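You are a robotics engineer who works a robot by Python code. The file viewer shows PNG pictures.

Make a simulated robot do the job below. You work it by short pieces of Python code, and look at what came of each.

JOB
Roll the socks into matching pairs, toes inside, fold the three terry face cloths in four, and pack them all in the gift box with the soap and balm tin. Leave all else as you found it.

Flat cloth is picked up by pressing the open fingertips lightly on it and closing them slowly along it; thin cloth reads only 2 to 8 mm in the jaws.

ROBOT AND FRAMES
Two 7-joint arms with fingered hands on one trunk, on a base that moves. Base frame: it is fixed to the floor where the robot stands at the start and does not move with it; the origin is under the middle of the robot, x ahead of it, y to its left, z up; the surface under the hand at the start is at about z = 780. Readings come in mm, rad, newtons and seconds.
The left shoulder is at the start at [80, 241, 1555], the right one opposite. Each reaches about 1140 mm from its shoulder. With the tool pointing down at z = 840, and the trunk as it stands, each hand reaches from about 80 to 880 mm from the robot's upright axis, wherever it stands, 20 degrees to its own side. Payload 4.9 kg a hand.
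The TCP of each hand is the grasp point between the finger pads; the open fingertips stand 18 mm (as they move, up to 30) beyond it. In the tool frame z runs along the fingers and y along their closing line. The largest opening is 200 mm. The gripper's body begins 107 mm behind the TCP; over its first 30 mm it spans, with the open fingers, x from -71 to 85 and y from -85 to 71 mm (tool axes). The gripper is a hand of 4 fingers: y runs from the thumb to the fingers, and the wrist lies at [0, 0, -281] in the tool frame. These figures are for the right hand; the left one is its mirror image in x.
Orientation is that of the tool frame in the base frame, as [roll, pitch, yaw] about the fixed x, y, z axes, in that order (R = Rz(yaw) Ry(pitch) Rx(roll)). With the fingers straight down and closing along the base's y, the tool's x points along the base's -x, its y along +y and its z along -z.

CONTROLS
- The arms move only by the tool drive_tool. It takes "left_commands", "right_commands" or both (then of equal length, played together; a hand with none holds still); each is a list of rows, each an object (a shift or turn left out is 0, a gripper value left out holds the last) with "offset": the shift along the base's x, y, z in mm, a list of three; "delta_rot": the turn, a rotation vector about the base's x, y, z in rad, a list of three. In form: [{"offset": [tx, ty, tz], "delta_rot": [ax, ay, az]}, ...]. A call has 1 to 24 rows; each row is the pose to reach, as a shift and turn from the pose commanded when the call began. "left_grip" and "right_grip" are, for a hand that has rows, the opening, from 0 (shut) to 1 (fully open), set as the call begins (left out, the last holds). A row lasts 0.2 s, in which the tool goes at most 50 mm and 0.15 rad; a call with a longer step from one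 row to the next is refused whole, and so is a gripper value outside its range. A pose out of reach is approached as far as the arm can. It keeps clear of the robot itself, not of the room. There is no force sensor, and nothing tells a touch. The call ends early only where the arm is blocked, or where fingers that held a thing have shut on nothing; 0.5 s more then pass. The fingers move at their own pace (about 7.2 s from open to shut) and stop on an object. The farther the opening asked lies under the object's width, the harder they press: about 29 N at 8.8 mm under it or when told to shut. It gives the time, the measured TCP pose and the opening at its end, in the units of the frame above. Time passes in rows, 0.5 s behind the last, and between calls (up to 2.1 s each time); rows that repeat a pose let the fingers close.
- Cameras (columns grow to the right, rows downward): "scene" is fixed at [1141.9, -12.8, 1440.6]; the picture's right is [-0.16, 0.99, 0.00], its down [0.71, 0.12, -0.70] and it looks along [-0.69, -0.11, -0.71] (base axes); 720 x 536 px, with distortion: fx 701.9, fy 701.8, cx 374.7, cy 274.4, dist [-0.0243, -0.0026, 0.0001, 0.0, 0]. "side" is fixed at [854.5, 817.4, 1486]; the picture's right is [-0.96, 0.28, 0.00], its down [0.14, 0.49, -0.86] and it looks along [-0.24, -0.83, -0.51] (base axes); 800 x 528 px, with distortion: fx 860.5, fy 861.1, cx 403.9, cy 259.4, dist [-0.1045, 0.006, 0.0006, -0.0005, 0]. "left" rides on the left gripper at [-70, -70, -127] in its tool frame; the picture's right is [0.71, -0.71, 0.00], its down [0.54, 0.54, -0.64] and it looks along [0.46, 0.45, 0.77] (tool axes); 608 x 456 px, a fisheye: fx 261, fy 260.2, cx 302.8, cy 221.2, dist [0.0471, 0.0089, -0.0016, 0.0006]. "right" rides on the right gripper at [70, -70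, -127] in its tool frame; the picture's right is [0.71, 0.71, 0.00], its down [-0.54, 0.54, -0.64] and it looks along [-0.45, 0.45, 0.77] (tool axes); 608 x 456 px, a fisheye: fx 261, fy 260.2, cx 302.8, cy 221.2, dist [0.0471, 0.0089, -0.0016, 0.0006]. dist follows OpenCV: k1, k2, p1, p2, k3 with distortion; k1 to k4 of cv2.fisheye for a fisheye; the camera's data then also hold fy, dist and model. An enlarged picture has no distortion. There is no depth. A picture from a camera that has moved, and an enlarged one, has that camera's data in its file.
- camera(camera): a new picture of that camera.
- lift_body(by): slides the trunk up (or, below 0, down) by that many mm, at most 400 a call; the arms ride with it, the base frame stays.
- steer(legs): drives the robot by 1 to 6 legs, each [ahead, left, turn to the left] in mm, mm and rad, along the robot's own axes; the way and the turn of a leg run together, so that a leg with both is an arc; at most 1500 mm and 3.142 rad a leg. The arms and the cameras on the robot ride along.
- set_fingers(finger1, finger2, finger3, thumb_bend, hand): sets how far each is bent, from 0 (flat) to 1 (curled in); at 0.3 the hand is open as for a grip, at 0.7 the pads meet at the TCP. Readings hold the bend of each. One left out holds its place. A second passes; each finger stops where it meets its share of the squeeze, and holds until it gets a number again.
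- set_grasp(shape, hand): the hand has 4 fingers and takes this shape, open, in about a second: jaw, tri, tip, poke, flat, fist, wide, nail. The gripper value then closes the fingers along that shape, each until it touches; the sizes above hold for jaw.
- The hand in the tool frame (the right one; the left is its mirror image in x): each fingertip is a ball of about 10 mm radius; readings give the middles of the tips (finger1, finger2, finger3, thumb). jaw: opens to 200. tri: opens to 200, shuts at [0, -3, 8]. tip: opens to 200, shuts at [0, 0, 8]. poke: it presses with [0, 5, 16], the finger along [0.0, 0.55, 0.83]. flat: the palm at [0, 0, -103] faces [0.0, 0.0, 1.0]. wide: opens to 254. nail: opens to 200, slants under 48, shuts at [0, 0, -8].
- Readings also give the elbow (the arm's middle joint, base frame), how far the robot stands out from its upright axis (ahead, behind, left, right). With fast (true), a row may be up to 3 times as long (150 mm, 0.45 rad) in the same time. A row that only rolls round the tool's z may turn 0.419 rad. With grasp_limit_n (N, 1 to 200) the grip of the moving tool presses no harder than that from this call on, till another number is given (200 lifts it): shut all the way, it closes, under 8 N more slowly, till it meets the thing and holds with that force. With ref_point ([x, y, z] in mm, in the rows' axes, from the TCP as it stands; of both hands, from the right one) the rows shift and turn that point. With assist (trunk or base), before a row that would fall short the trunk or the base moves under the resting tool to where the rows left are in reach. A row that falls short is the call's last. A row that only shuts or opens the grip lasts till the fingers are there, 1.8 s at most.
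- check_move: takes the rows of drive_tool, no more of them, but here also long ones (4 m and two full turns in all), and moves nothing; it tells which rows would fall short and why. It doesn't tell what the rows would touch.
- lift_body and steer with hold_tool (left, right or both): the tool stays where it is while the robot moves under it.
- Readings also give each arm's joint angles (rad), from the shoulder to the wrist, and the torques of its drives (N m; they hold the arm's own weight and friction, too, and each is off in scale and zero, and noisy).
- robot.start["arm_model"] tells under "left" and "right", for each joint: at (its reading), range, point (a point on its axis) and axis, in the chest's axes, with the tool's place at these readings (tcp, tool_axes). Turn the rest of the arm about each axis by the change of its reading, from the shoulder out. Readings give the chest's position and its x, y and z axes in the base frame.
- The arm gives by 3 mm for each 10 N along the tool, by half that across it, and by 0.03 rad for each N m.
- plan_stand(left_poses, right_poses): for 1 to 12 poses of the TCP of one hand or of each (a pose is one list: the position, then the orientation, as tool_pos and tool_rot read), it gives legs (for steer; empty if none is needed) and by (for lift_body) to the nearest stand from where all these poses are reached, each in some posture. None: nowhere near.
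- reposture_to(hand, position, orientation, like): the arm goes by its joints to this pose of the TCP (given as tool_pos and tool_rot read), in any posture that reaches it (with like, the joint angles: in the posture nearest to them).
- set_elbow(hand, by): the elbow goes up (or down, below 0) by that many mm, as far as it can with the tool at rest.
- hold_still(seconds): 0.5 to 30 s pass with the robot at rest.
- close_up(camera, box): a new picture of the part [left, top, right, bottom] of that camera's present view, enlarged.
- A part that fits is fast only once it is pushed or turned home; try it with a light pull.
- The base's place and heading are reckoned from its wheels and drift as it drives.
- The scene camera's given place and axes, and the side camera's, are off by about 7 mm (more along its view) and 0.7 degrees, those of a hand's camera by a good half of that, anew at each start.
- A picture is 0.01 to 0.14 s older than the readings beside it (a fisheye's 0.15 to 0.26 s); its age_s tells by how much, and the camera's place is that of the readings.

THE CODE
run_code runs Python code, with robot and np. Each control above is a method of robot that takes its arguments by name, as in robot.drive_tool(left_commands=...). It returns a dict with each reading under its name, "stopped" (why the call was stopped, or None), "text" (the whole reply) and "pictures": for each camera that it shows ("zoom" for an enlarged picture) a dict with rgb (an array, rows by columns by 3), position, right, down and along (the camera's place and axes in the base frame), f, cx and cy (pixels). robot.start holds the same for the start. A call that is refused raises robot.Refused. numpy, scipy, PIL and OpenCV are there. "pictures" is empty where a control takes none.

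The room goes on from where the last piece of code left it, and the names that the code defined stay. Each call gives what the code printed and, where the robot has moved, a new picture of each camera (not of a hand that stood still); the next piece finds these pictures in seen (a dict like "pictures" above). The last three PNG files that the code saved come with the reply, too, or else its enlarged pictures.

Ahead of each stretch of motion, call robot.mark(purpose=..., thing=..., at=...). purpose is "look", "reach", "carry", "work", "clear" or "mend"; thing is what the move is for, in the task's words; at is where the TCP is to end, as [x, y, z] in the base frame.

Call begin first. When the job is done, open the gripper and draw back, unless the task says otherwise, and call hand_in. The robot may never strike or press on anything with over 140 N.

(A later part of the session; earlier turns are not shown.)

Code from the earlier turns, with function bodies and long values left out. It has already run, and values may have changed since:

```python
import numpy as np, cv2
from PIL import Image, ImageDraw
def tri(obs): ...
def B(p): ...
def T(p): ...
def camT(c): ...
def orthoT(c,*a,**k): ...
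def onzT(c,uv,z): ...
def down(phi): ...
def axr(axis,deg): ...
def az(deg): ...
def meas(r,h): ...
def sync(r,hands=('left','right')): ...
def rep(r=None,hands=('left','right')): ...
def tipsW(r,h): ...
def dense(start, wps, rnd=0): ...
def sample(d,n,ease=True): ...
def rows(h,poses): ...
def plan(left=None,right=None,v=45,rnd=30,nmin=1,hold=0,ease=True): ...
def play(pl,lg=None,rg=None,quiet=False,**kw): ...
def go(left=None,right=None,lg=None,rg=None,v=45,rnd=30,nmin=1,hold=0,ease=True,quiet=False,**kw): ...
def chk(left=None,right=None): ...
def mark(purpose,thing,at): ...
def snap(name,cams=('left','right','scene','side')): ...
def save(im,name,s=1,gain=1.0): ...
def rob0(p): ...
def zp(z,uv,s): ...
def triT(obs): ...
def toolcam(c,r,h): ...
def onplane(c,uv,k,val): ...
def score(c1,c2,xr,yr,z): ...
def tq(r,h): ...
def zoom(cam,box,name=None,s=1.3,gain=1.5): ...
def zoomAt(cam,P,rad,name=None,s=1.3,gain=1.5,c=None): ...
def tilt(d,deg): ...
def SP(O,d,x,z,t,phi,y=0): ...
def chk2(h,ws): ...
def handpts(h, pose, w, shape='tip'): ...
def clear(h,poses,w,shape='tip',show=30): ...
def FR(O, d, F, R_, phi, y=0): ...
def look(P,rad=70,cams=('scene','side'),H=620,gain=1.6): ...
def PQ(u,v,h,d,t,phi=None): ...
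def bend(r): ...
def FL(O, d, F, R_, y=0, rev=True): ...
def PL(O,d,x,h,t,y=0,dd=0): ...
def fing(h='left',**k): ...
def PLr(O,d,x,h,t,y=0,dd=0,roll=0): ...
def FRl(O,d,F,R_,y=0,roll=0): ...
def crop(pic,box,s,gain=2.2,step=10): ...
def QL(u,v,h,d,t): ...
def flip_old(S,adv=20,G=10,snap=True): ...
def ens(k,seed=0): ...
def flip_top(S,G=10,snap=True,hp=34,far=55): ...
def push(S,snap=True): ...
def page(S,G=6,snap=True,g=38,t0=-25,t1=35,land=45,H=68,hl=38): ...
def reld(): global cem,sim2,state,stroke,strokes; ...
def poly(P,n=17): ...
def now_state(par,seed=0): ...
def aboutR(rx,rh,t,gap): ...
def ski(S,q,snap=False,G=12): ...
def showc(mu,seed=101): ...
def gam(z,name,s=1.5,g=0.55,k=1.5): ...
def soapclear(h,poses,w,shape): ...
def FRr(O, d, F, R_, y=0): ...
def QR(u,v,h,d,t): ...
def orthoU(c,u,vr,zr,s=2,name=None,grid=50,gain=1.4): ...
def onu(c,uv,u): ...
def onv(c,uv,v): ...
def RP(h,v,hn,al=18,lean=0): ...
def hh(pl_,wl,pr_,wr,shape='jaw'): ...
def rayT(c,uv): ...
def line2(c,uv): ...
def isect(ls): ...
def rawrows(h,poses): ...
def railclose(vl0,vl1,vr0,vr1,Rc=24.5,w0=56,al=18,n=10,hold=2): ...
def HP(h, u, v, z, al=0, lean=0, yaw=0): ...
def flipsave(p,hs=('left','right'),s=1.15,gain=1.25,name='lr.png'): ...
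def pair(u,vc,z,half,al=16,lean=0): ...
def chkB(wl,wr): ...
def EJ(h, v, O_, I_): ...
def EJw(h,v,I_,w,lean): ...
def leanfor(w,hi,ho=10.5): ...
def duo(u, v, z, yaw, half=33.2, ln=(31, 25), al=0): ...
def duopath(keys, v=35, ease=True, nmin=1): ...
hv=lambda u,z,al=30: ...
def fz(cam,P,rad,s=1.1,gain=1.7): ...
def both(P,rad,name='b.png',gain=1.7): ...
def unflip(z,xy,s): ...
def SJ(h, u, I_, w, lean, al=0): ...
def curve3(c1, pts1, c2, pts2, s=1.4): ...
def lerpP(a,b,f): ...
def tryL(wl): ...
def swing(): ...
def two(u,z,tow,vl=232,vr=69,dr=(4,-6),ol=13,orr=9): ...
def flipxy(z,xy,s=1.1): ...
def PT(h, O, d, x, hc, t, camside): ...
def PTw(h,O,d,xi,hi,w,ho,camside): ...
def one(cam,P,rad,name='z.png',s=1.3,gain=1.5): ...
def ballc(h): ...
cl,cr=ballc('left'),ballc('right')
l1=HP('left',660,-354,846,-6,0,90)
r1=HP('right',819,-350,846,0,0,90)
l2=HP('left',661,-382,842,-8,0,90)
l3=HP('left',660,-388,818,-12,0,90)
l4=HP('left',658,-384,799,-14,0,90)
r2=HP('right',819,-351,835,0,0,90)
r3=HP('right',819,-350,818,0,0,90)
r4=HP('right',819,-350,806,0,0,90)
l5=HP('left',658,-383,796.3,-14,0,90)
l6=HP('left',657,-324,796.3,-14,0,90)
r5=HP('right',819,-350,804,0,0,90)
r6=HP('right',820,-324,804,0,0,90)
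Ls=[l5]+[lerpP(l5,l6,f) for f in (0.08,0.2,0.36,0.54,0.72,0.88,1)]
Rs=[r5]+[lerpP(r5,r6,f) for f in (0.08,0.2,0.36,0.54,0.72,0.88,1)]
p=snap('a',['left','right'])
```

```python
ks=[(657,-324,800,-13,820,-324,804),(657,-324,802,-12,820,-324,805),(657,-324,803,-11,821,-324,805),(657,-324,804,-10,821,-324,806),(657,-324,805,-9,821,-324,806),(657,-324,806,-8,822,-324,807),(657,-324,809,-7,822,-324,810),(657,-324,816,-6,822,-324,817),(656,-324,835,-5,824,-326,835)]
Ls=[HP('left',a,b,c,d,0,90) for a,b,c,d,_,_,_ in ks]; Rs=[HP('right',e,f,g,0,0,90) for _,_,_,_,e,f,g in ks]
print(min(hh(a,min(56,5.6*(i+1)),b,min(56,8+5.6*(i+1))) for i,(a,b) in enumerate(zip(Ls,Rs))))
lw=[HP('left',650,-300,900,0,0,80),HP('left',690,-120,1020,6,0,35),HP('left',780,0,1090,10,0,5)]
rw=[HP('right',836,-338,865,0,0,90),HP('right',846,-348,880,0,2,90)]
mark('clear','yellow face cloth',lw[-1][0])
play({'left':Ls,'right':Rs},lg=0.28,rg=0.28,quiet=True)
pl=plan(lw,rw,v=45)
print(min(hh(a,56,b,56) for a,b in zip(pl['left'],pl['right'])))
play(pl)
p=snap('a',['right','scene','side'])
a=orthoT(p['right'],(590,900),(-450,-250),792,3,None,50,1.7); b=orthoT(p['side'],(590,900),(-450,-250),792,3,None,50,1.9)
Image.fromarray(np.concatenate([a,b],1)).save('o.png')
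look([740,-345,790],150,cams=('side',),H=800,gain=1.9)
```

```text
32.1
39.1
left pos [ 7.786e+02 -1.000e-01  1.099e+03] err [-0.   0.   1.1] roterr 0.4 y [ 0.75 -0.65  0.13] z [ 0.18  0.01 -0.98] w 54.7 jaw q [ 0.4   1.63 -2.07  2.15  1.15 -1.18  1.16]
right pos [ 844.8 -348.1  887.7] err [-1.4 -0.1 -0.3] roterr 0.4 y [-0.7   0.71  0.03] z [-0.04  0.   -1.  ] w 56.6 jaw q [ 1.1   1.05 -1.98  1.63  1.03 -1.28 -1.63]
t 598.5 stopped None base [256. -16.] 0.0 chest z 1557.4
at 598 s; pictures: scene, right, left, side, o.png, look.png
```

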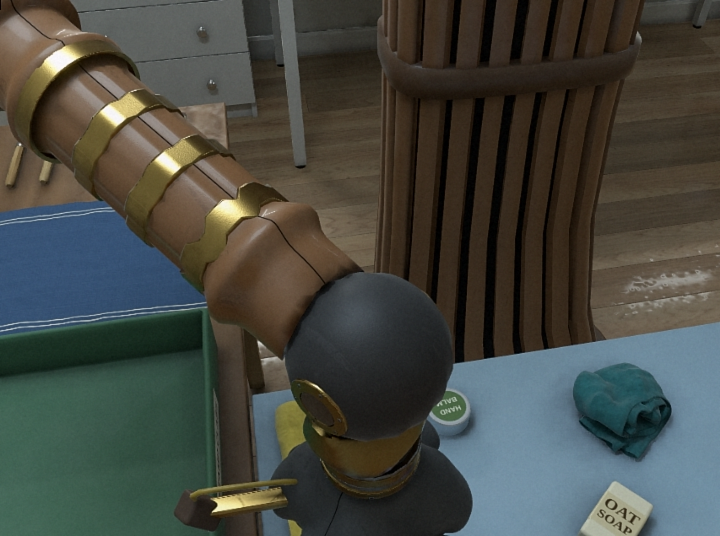

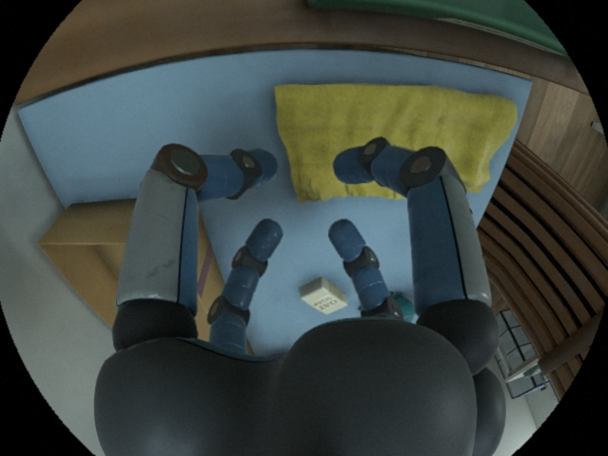

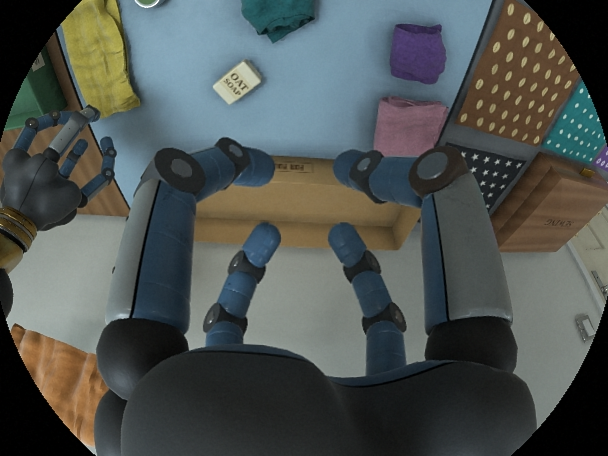

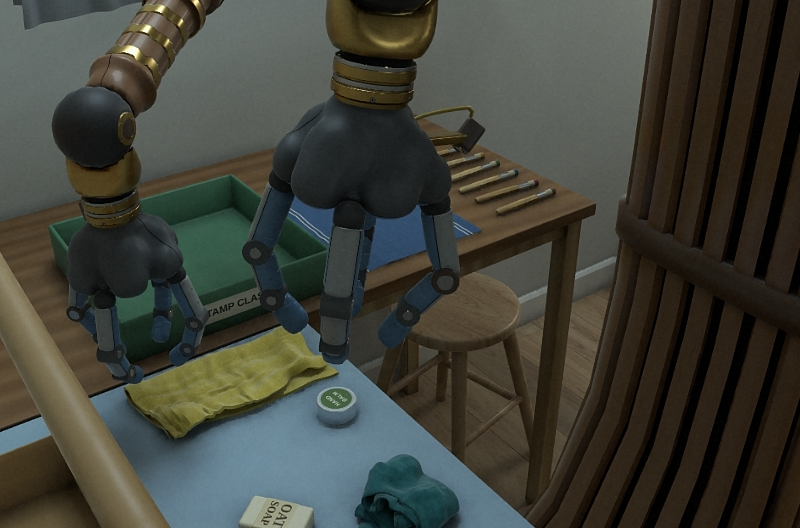

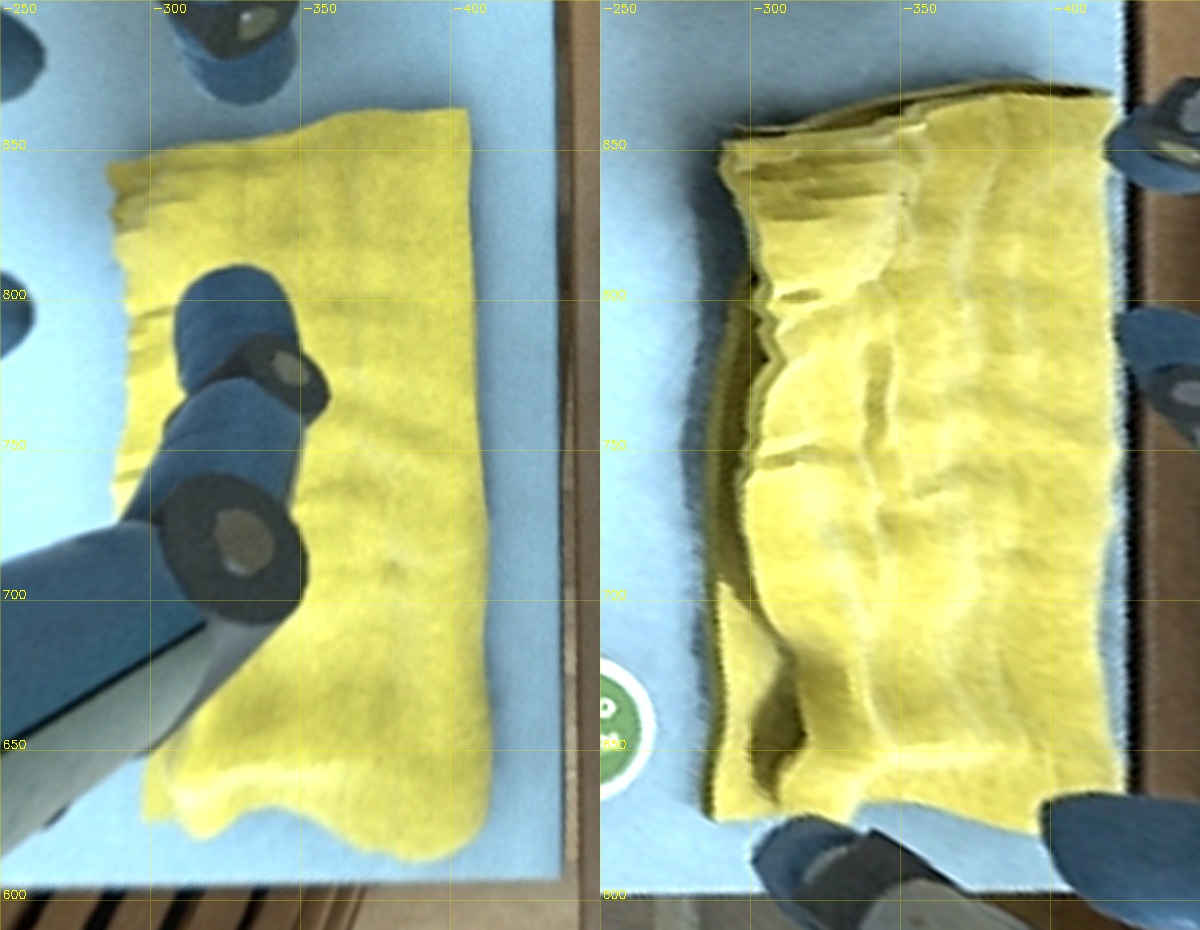

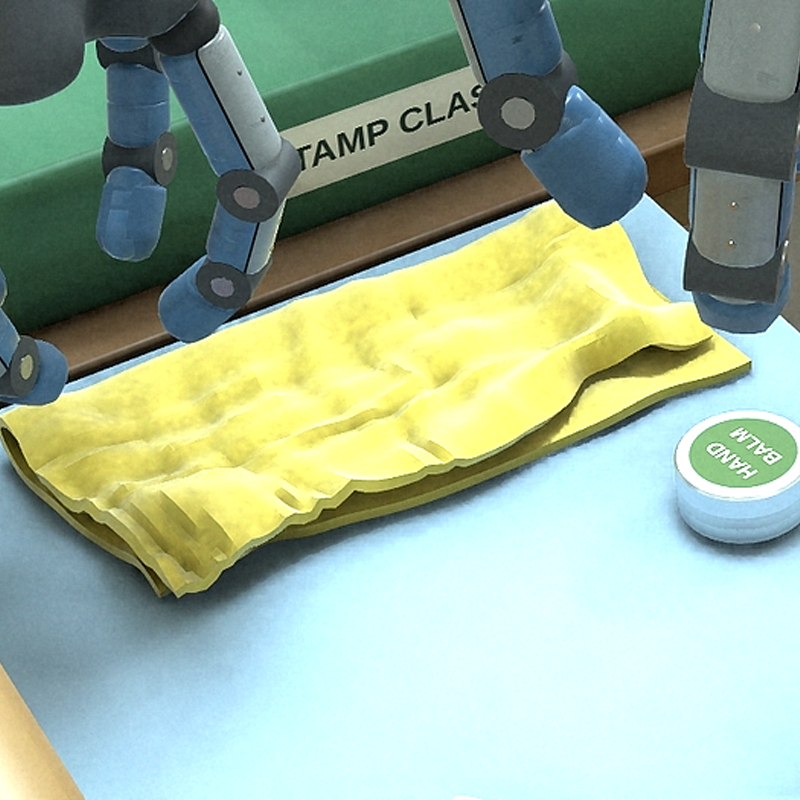

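```python
O=(859.5,-348); d=181; cs=90
r0=PTw('right',O,d,41,22,56,11.5,cs)
WH=[(52,19),(47,18),(41,17.5),(36,17.5),(30,17.5),(25,17.5),(19,17.7),(14,18),(10,18.3),(10,18.3),(10,18.3),(10,18.3)]
Rc=[PTw('right',O,d,42,hi,w,10.6,cs) for w,hi in WH]
ARC=[(38,40,-10),(60,72,5),(100,93,20),(145,93,33),(183,76,43),(205,58,48)]
arc=[PT('right',O,d,x,hc,t,cs) for x,hc,t in ARC]
land=[PT('right',O,d,x,hc,t,cs) for x,hc,t in [(228,41,50),(243,43,43),(259,60,36),(263,82,30)]]
clear('right',[r0],56,'jaw'); clear('right',Rc[-1:]+arc+land[:1],12,'jaw'); clear('right',land,56,'jaw')
chk2('right',[r0,Rc[-1]]+arc+land)
mark('reach','yellow face cloth',r0[0])
go(None,[(r0[0]+[0,0,30],r0[1]),r0],v=22,rnd=10)
p=snap('a',['right']); flipsave(p,('right',),s=1.6,gain=1.5)
look([850,-348,790],80,cams=('side',),H=700,gain=1.9)
```

```text
clear {'table': (1.0, 0, 2)}
clear {'table': (-0.2, 0, 2)}
clear {'table': (9.9, 0, 0)}
right ['every row is in reach']
right pos [ 845.8 -348.6  805.3] err [-0.6 -0.4  0.7] roterr 0.4 y [-0.7   0.7   0.14] z [-0.2   0.   -0.98] w 56.7 jaw q [ 0.93  0.96 -1.94  1.28  1.14 -1.27 -1.82]
t 599.8 stopped None base [256. -16.] 0.0 chest z 1557.5
at 600 s; pictures: scene, right, side, lr.png, look.png
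```

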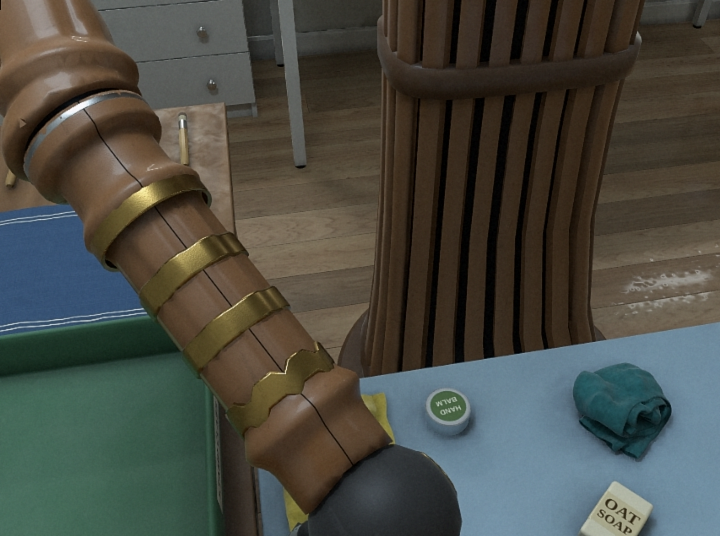

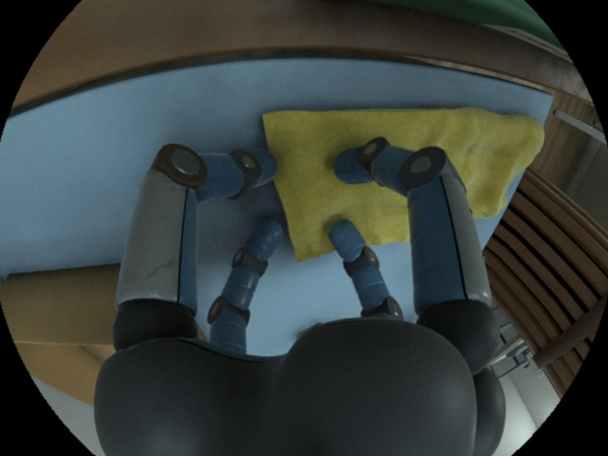

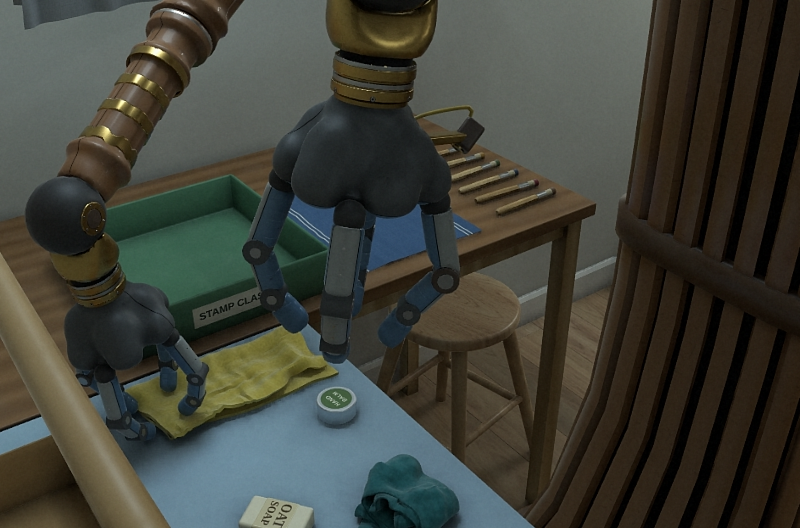

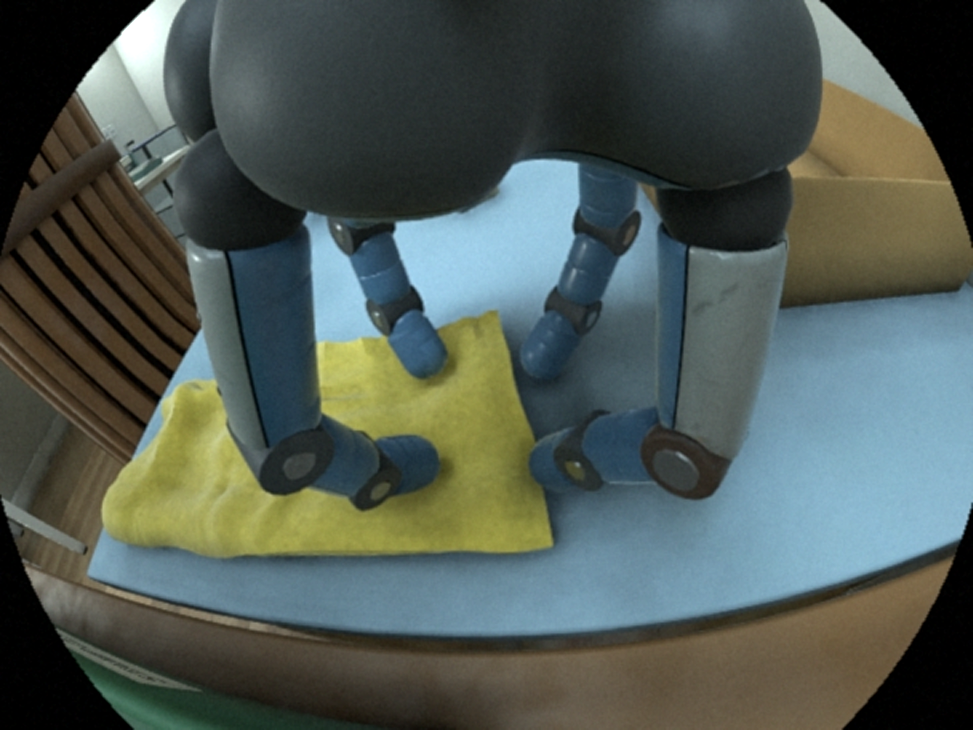

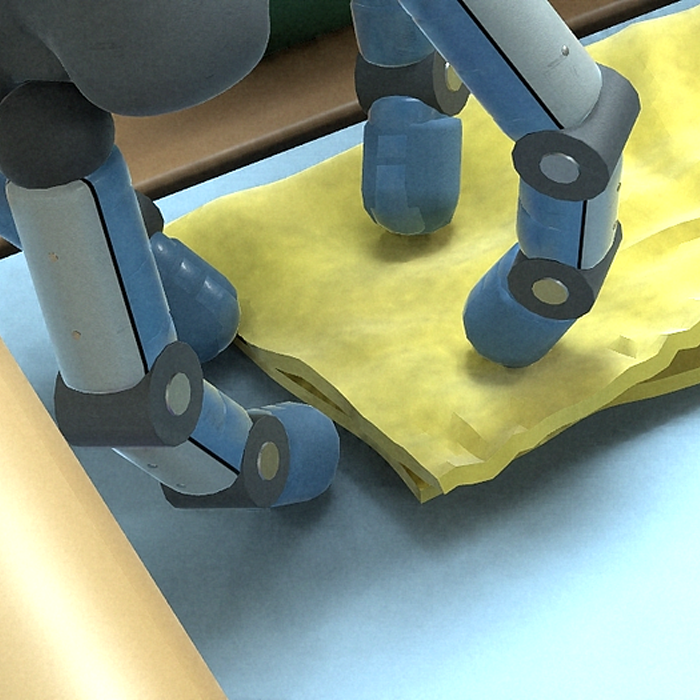

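```python
mark('work','yellow face cloth',land[0][0])
play({'right':Rc},rg=0,grasp_limit_n=10)
go(None,arc[:2],v=14,rnd=15,ease=True)
p=snap('a',['right']); flipsave(p,('right',),s=1.6,gain=1.5)
look([810,-348,820],100,cams=('side',),H=700,gain=1.9)
```

```text
right pos [ 830.5 -349.6  803.6] err [ 0.2 -1.1  1.7] roterr 0.4 y [-0.67  0.7   0.26] z [-0.36 -0.   -0.93] w 5.5 jaw q [ 0.83  0.96 -1.91  1.13  1.28 -1.38 -1.9 ]
t 602.4 stopped None base [256. -16.] 0.0 chest z 1554.7
right pos [ 797.7 -349.7  860. ] err [-1.1 -0.6  0. ] roterr 0.1 y [-0.72  0.69 -0.06] z [ 0.09  0.   -1.  ] w 5.9 jaw q [ 1.26  1.03 -2.13  1.78  0.81 -1.17 -1.54]
t 605.3 stopped None base [256. -16.] 0.0 chest z 1555.3
at 605 s; pictures: scene, right, side, lr.png, look.png
```

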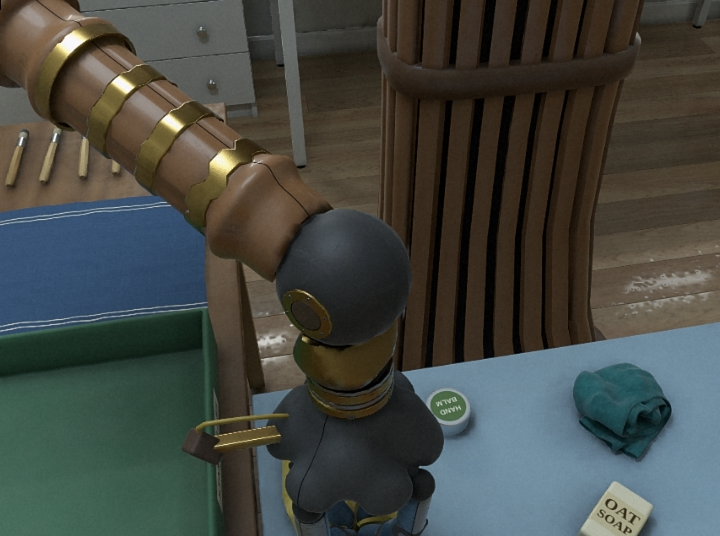

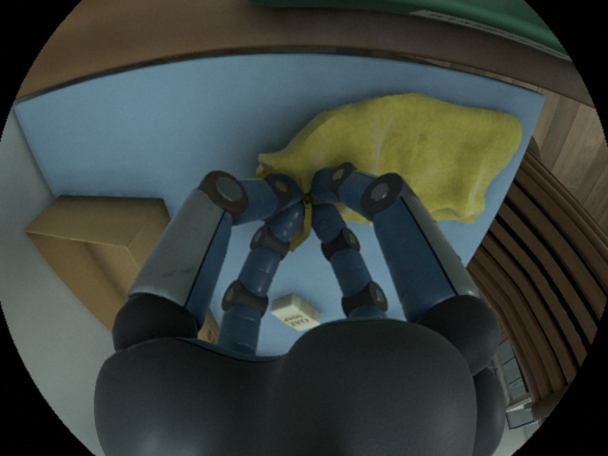

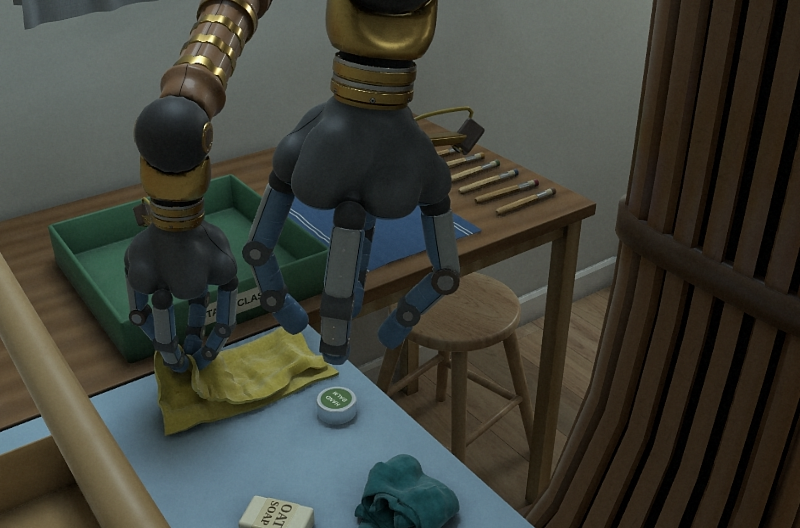

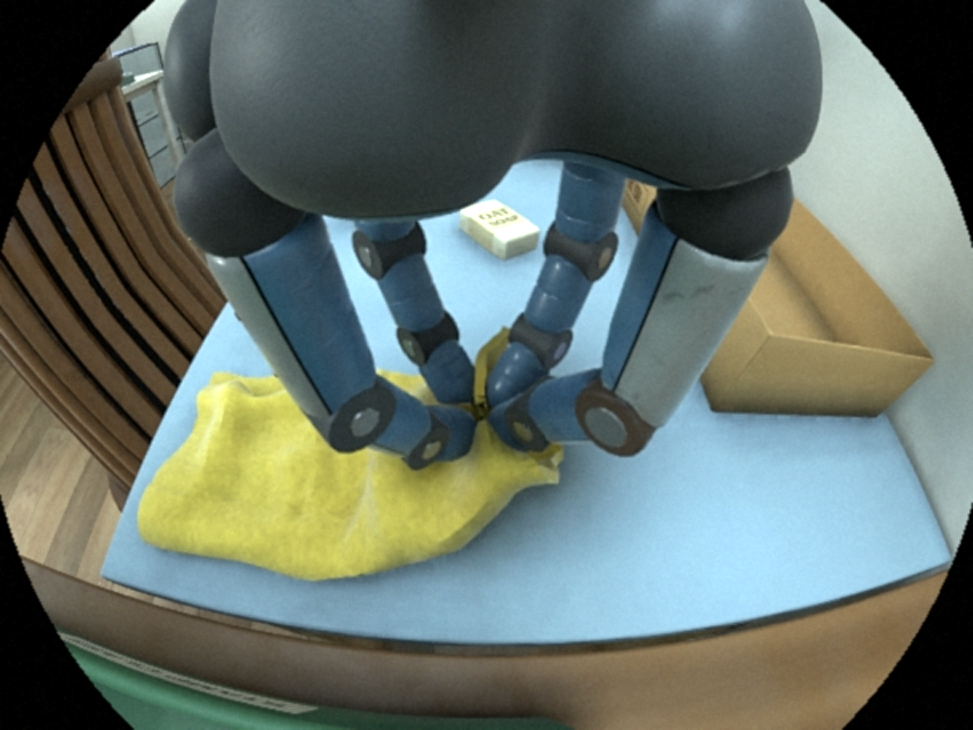

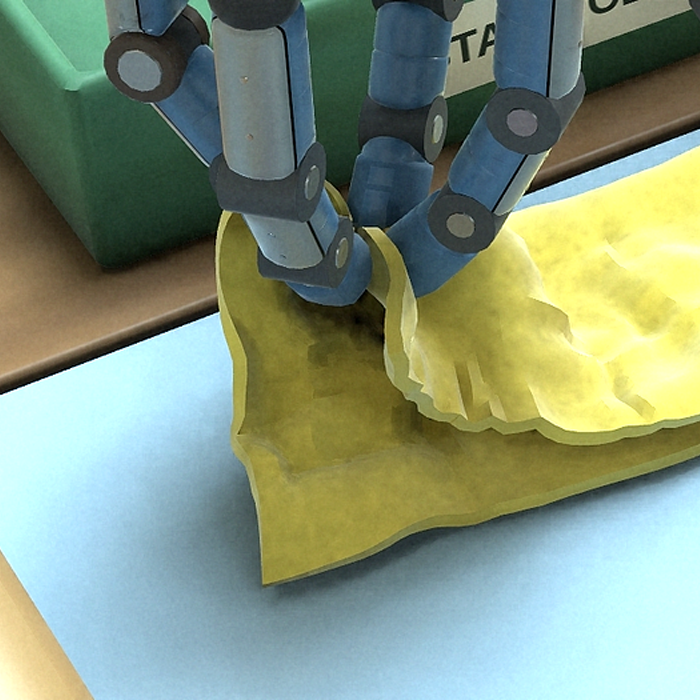

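```python
mark('mend','yellow face cloth',Rc[-1][0])
back=[PT('right',O,d,42,50,-6,cs),PT('right',O,d,24,30,-14,cs),PT('right',O,d,20,24,-16,cs)]
go(None,back,v=16,rnd=10,quiet=True)
op=[PT('right',O,d,x,hc,t,cs) for x,hc,t in [(19,24,-15),(18,24,-14),(17,25,-13),(16,26,-12),(16,27,-11),(16,29,-10),(17,31,-10),(18,34,-10),(19,37,-10),(20,40,-10),(21,42,-10),(21,42,-10)]]
play({'right':op},rg=0.34)
p=snap('a',['right']); flipsave(p,('right',),s=1.6,gain=1.5)
look([830,-348,790],90,cams=('side',),H=700,gain=1.9)
orthoT(p['right'],(700,920),(-450,-250),790,4,'o.png',25,1.7);
```

```text
right pos [ 838.7 -348.6  830.3] err [-1.2 -0.2  0.4] roterr 0.4 y [-0.71  0.7   0.13] z [-0.18  0.   -0.98] w 69.2 jaw q [ 0.99  1.   -1.96  1.4   1.13 -1.29 -1.76]
t 610.1 stopped None base [257. -16.] 0.0 chest z 1555.4
at 610 s; pictures: scene, right, side, lr.png, look.png, o.png
```

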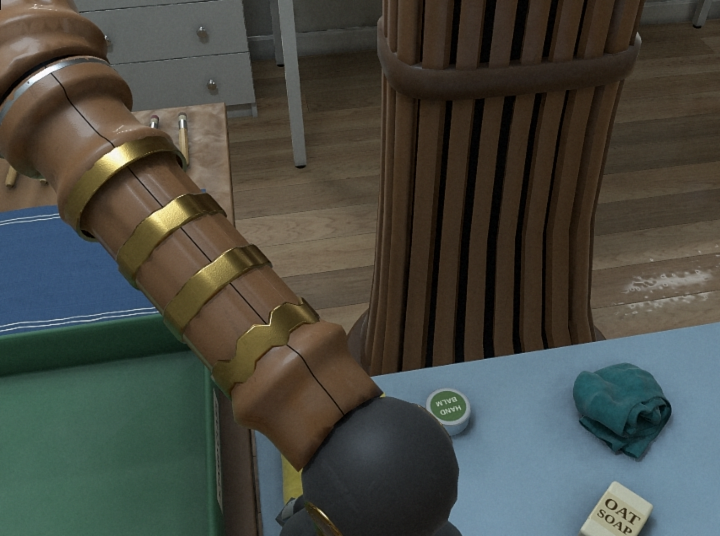

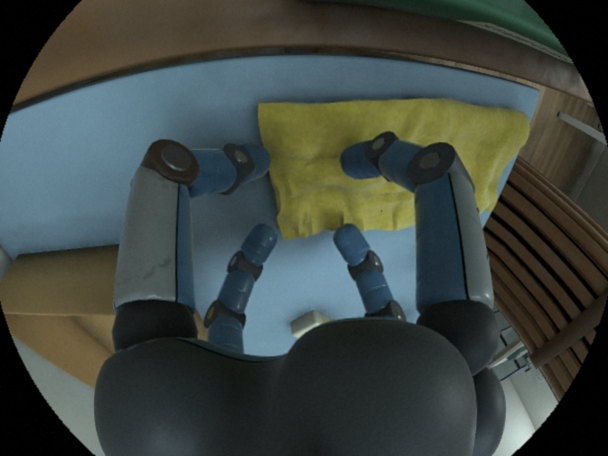

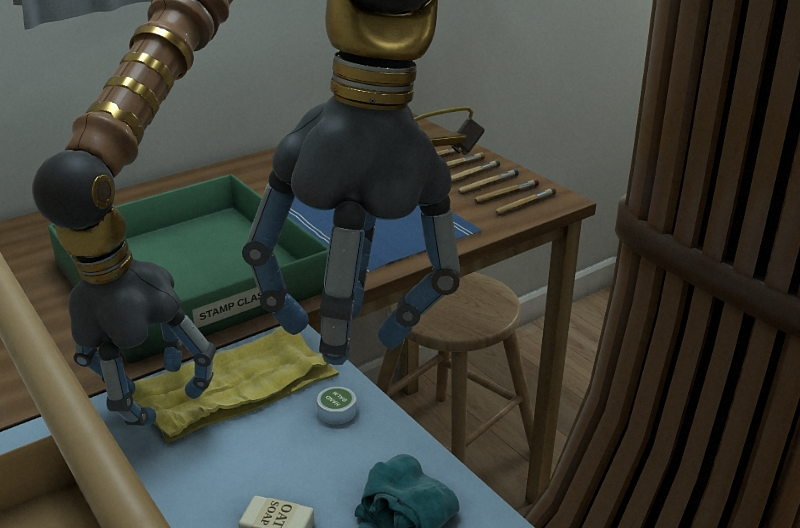

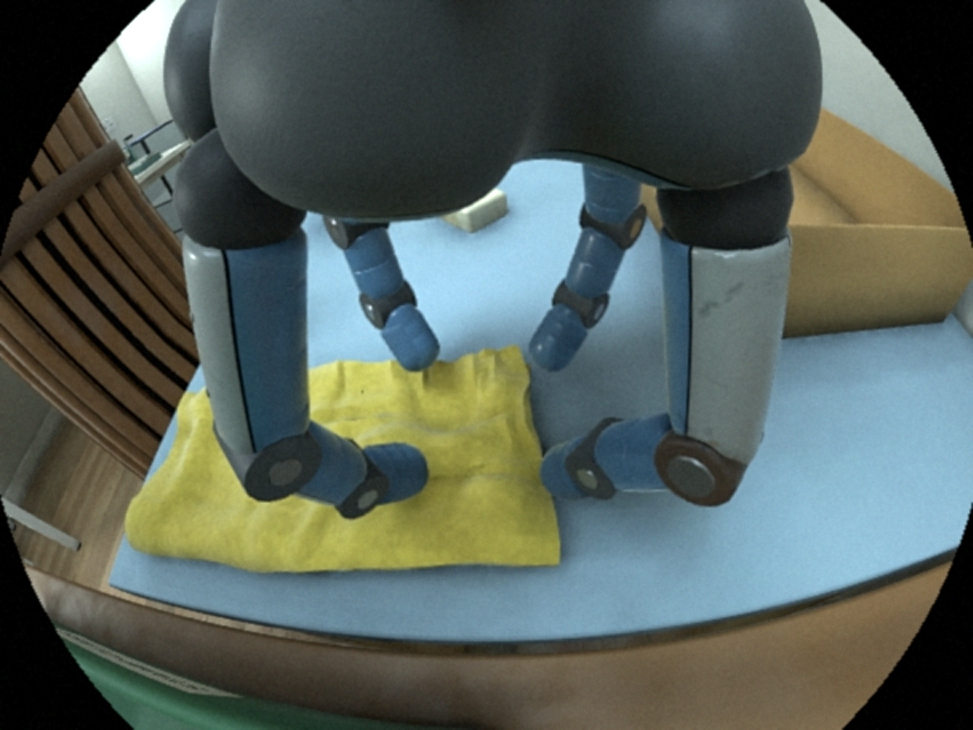

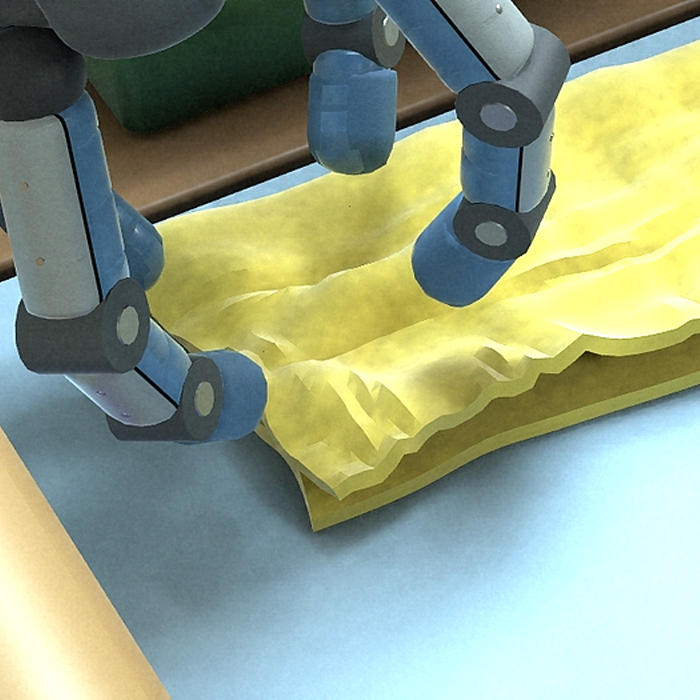

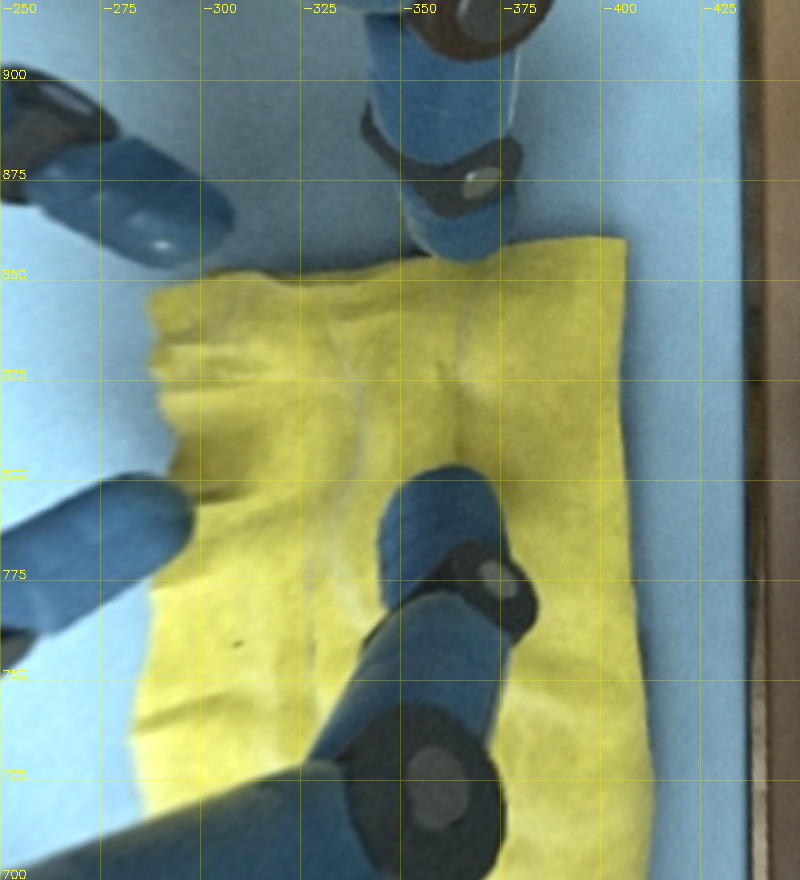

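```python
O=(855,-347); d=181; cs=90
r0=PTw('right',O,d,61,21,54,21,cs)
go(None,[(r0[0]+[0,0,10],r0[1]),r0],rg=0.27,v=8,nmin=4,quiet=True)
WS=[50,45,40,34,28,23,17,12,10,10,10,10]
Rc=[PTw('right',O,d,61,18,w,18,cs) for w in WS]
mark('work','yellow face cloth',PT('right',O,d,196,41,50,cs)[0])
play({'right':Rc},rg=0,grasp_limit_n=10)
go(None,[PT('right',O,d,55,38,0,cs),PT('right',O,d,68,58,8,cs)],v=12,rnd=12)
p=snap('a',['right']); flipsave(p,('right',),s=1.6,gain=1.5)
look([810,-348,810],100,cams=('side',),H=700,gain=1.9)
```

```text
right pos [ 804.4 -348.1  807.7] err [-0.2 -0.2  1.7] roterr 0.2 y [-0.72  0.69  0.  ] z [-0.  0. -1.] w 13.9 jaw q [ 1.16  0.97 -2.11  1.58  0.9  -1.14 -1.62]
t 614.9 stopped None base [257. -16.] 0.0 chest z 1555.0
right pos [ 784.7 -348.2  846.4] err [-1.2  0.1  0.5] roterr 0.1 y [-0.71  0.69 -0.1 ] z [ 0.14  0.   -0.99] w 13.4 jaw q [ 1.31  1.01 -2.19  1.81  0.71 -1.12 -1.5 ]
t 616.6 stopped None base [257. -16.] 0.0 chest z 1555.0
at 617 s; pictures: scene, right, side, lr.png, look.png
```

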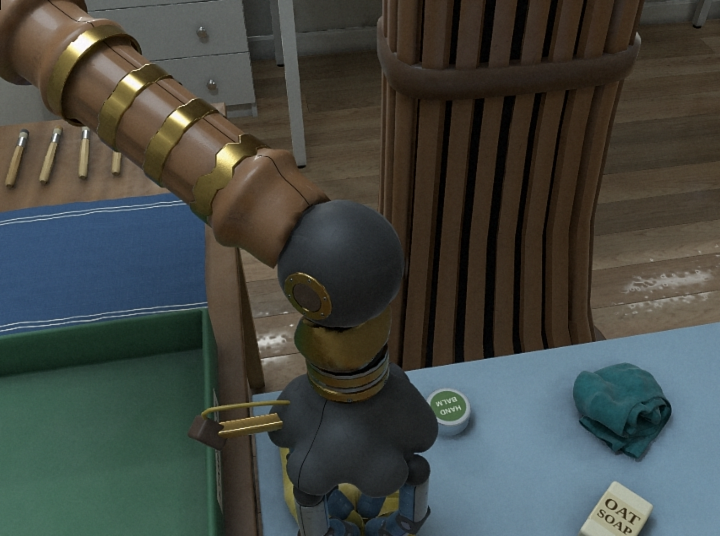

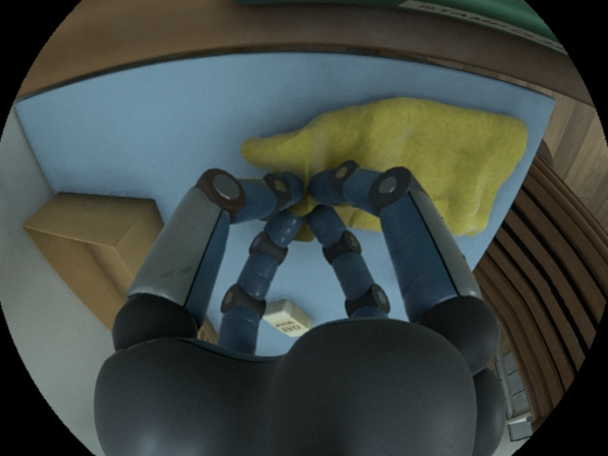

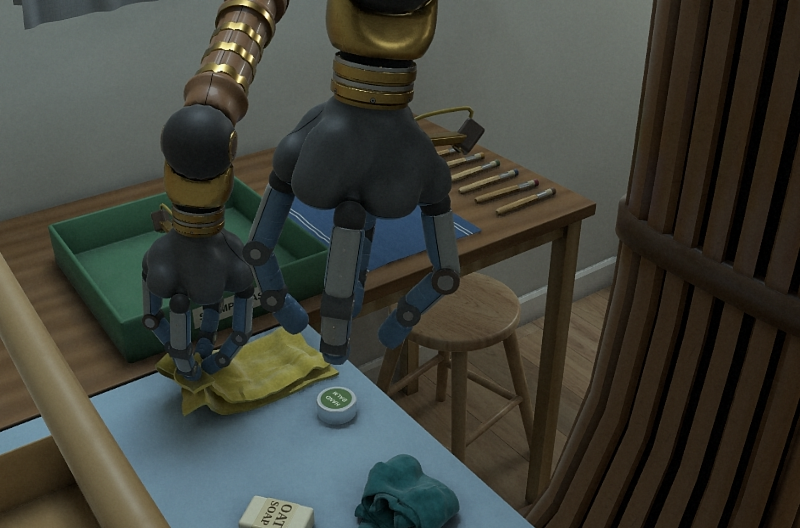

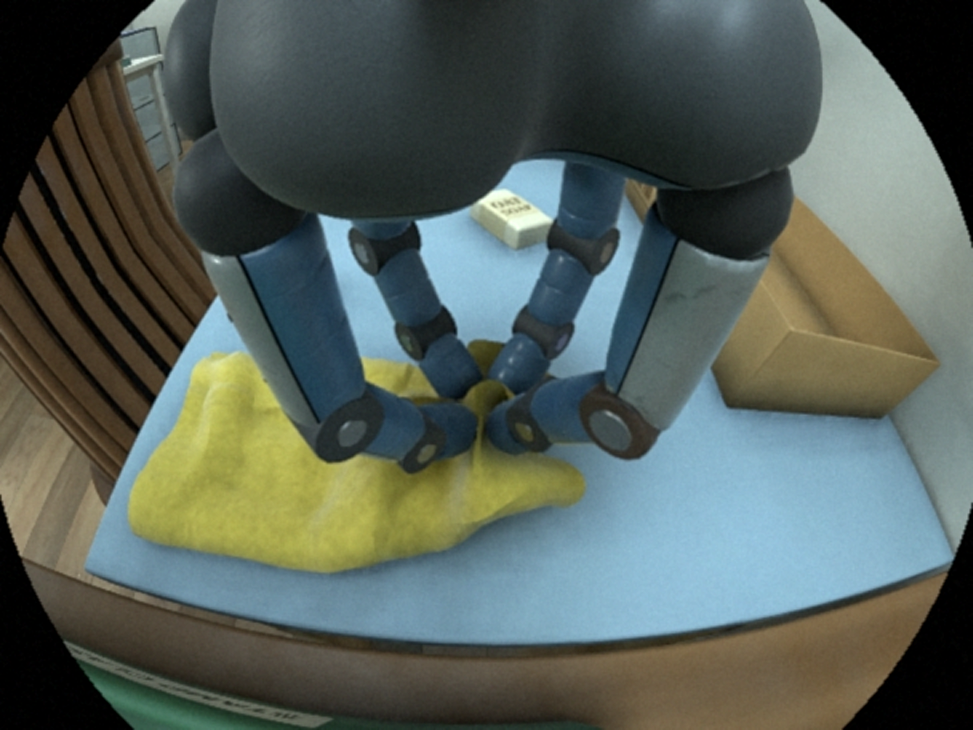

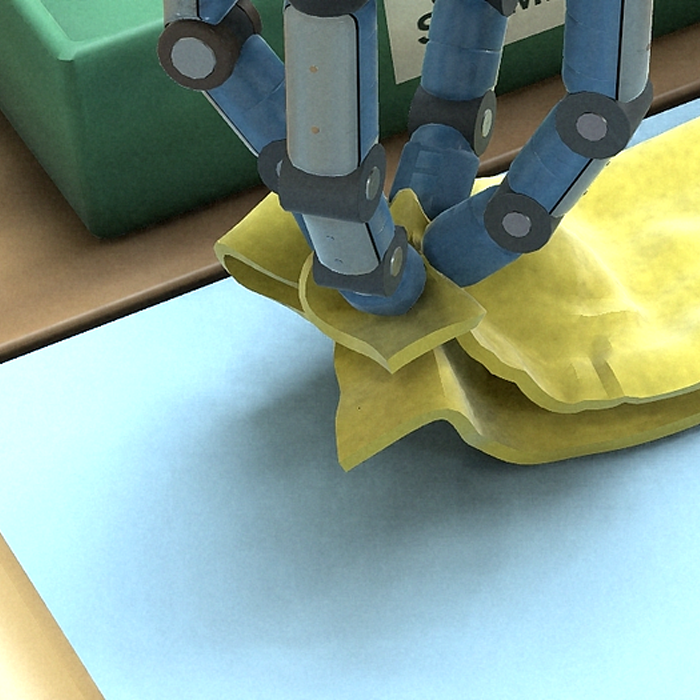

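```python
arc=[PT('right',O,d,x,hc,t,cs) for x,hc,t in [(98,76,24),(138,76,40),(166,63,52),(180,54,58)]]
land=[PT('right',O,d,x,hc,t,cs) for x,hc,t in [(192,44,60),(215,50,56),(235,70,45)]]
clear('right',arc+land[:1],13,'jaw'); clear('right',land,56,'jaw'); chk2('right',arc+land)
go(None,arc,v=18,rnd=15)
p=snap('a',['right']); flipsave(p,('right',),s=1.6,gain=1.5)
look([700,-348,810],110,H=700,gain=1.9)
```

```text
clear {'green': (25.2, 4, 5), 'table': (19.6, 4, 0)}
clear {'green': (25.2, 0, 5), 'table': (8.2, 0, 0)}
right ['right hand would fall short: row 2, 3, 4, 5, 6, 7 (row 2: joint 1, 3 at its end (1 is at the shoulder); short by 9.0 mm and 0.07 rad; another posture of the arm reaches the last pose; with assist the robot looks for a place from which the rows are in reach)']
right pos [ 719.8 -349.7  863. ] err [51.5  0.6 24.8] roterr 21.8 y [-0.59  0.7  -0.41] z [ 0.59  0.02 -0.81] w 13.3 jaw q [ 1.87  0.94 -2.56  2.04 -0.08 -0.8  -1.34]
t 619.2 stopped None base [256. -16.] 0.002 chest z 1554.8
at 619 s; pictures: scene, right, side, lr.png, look.png
```

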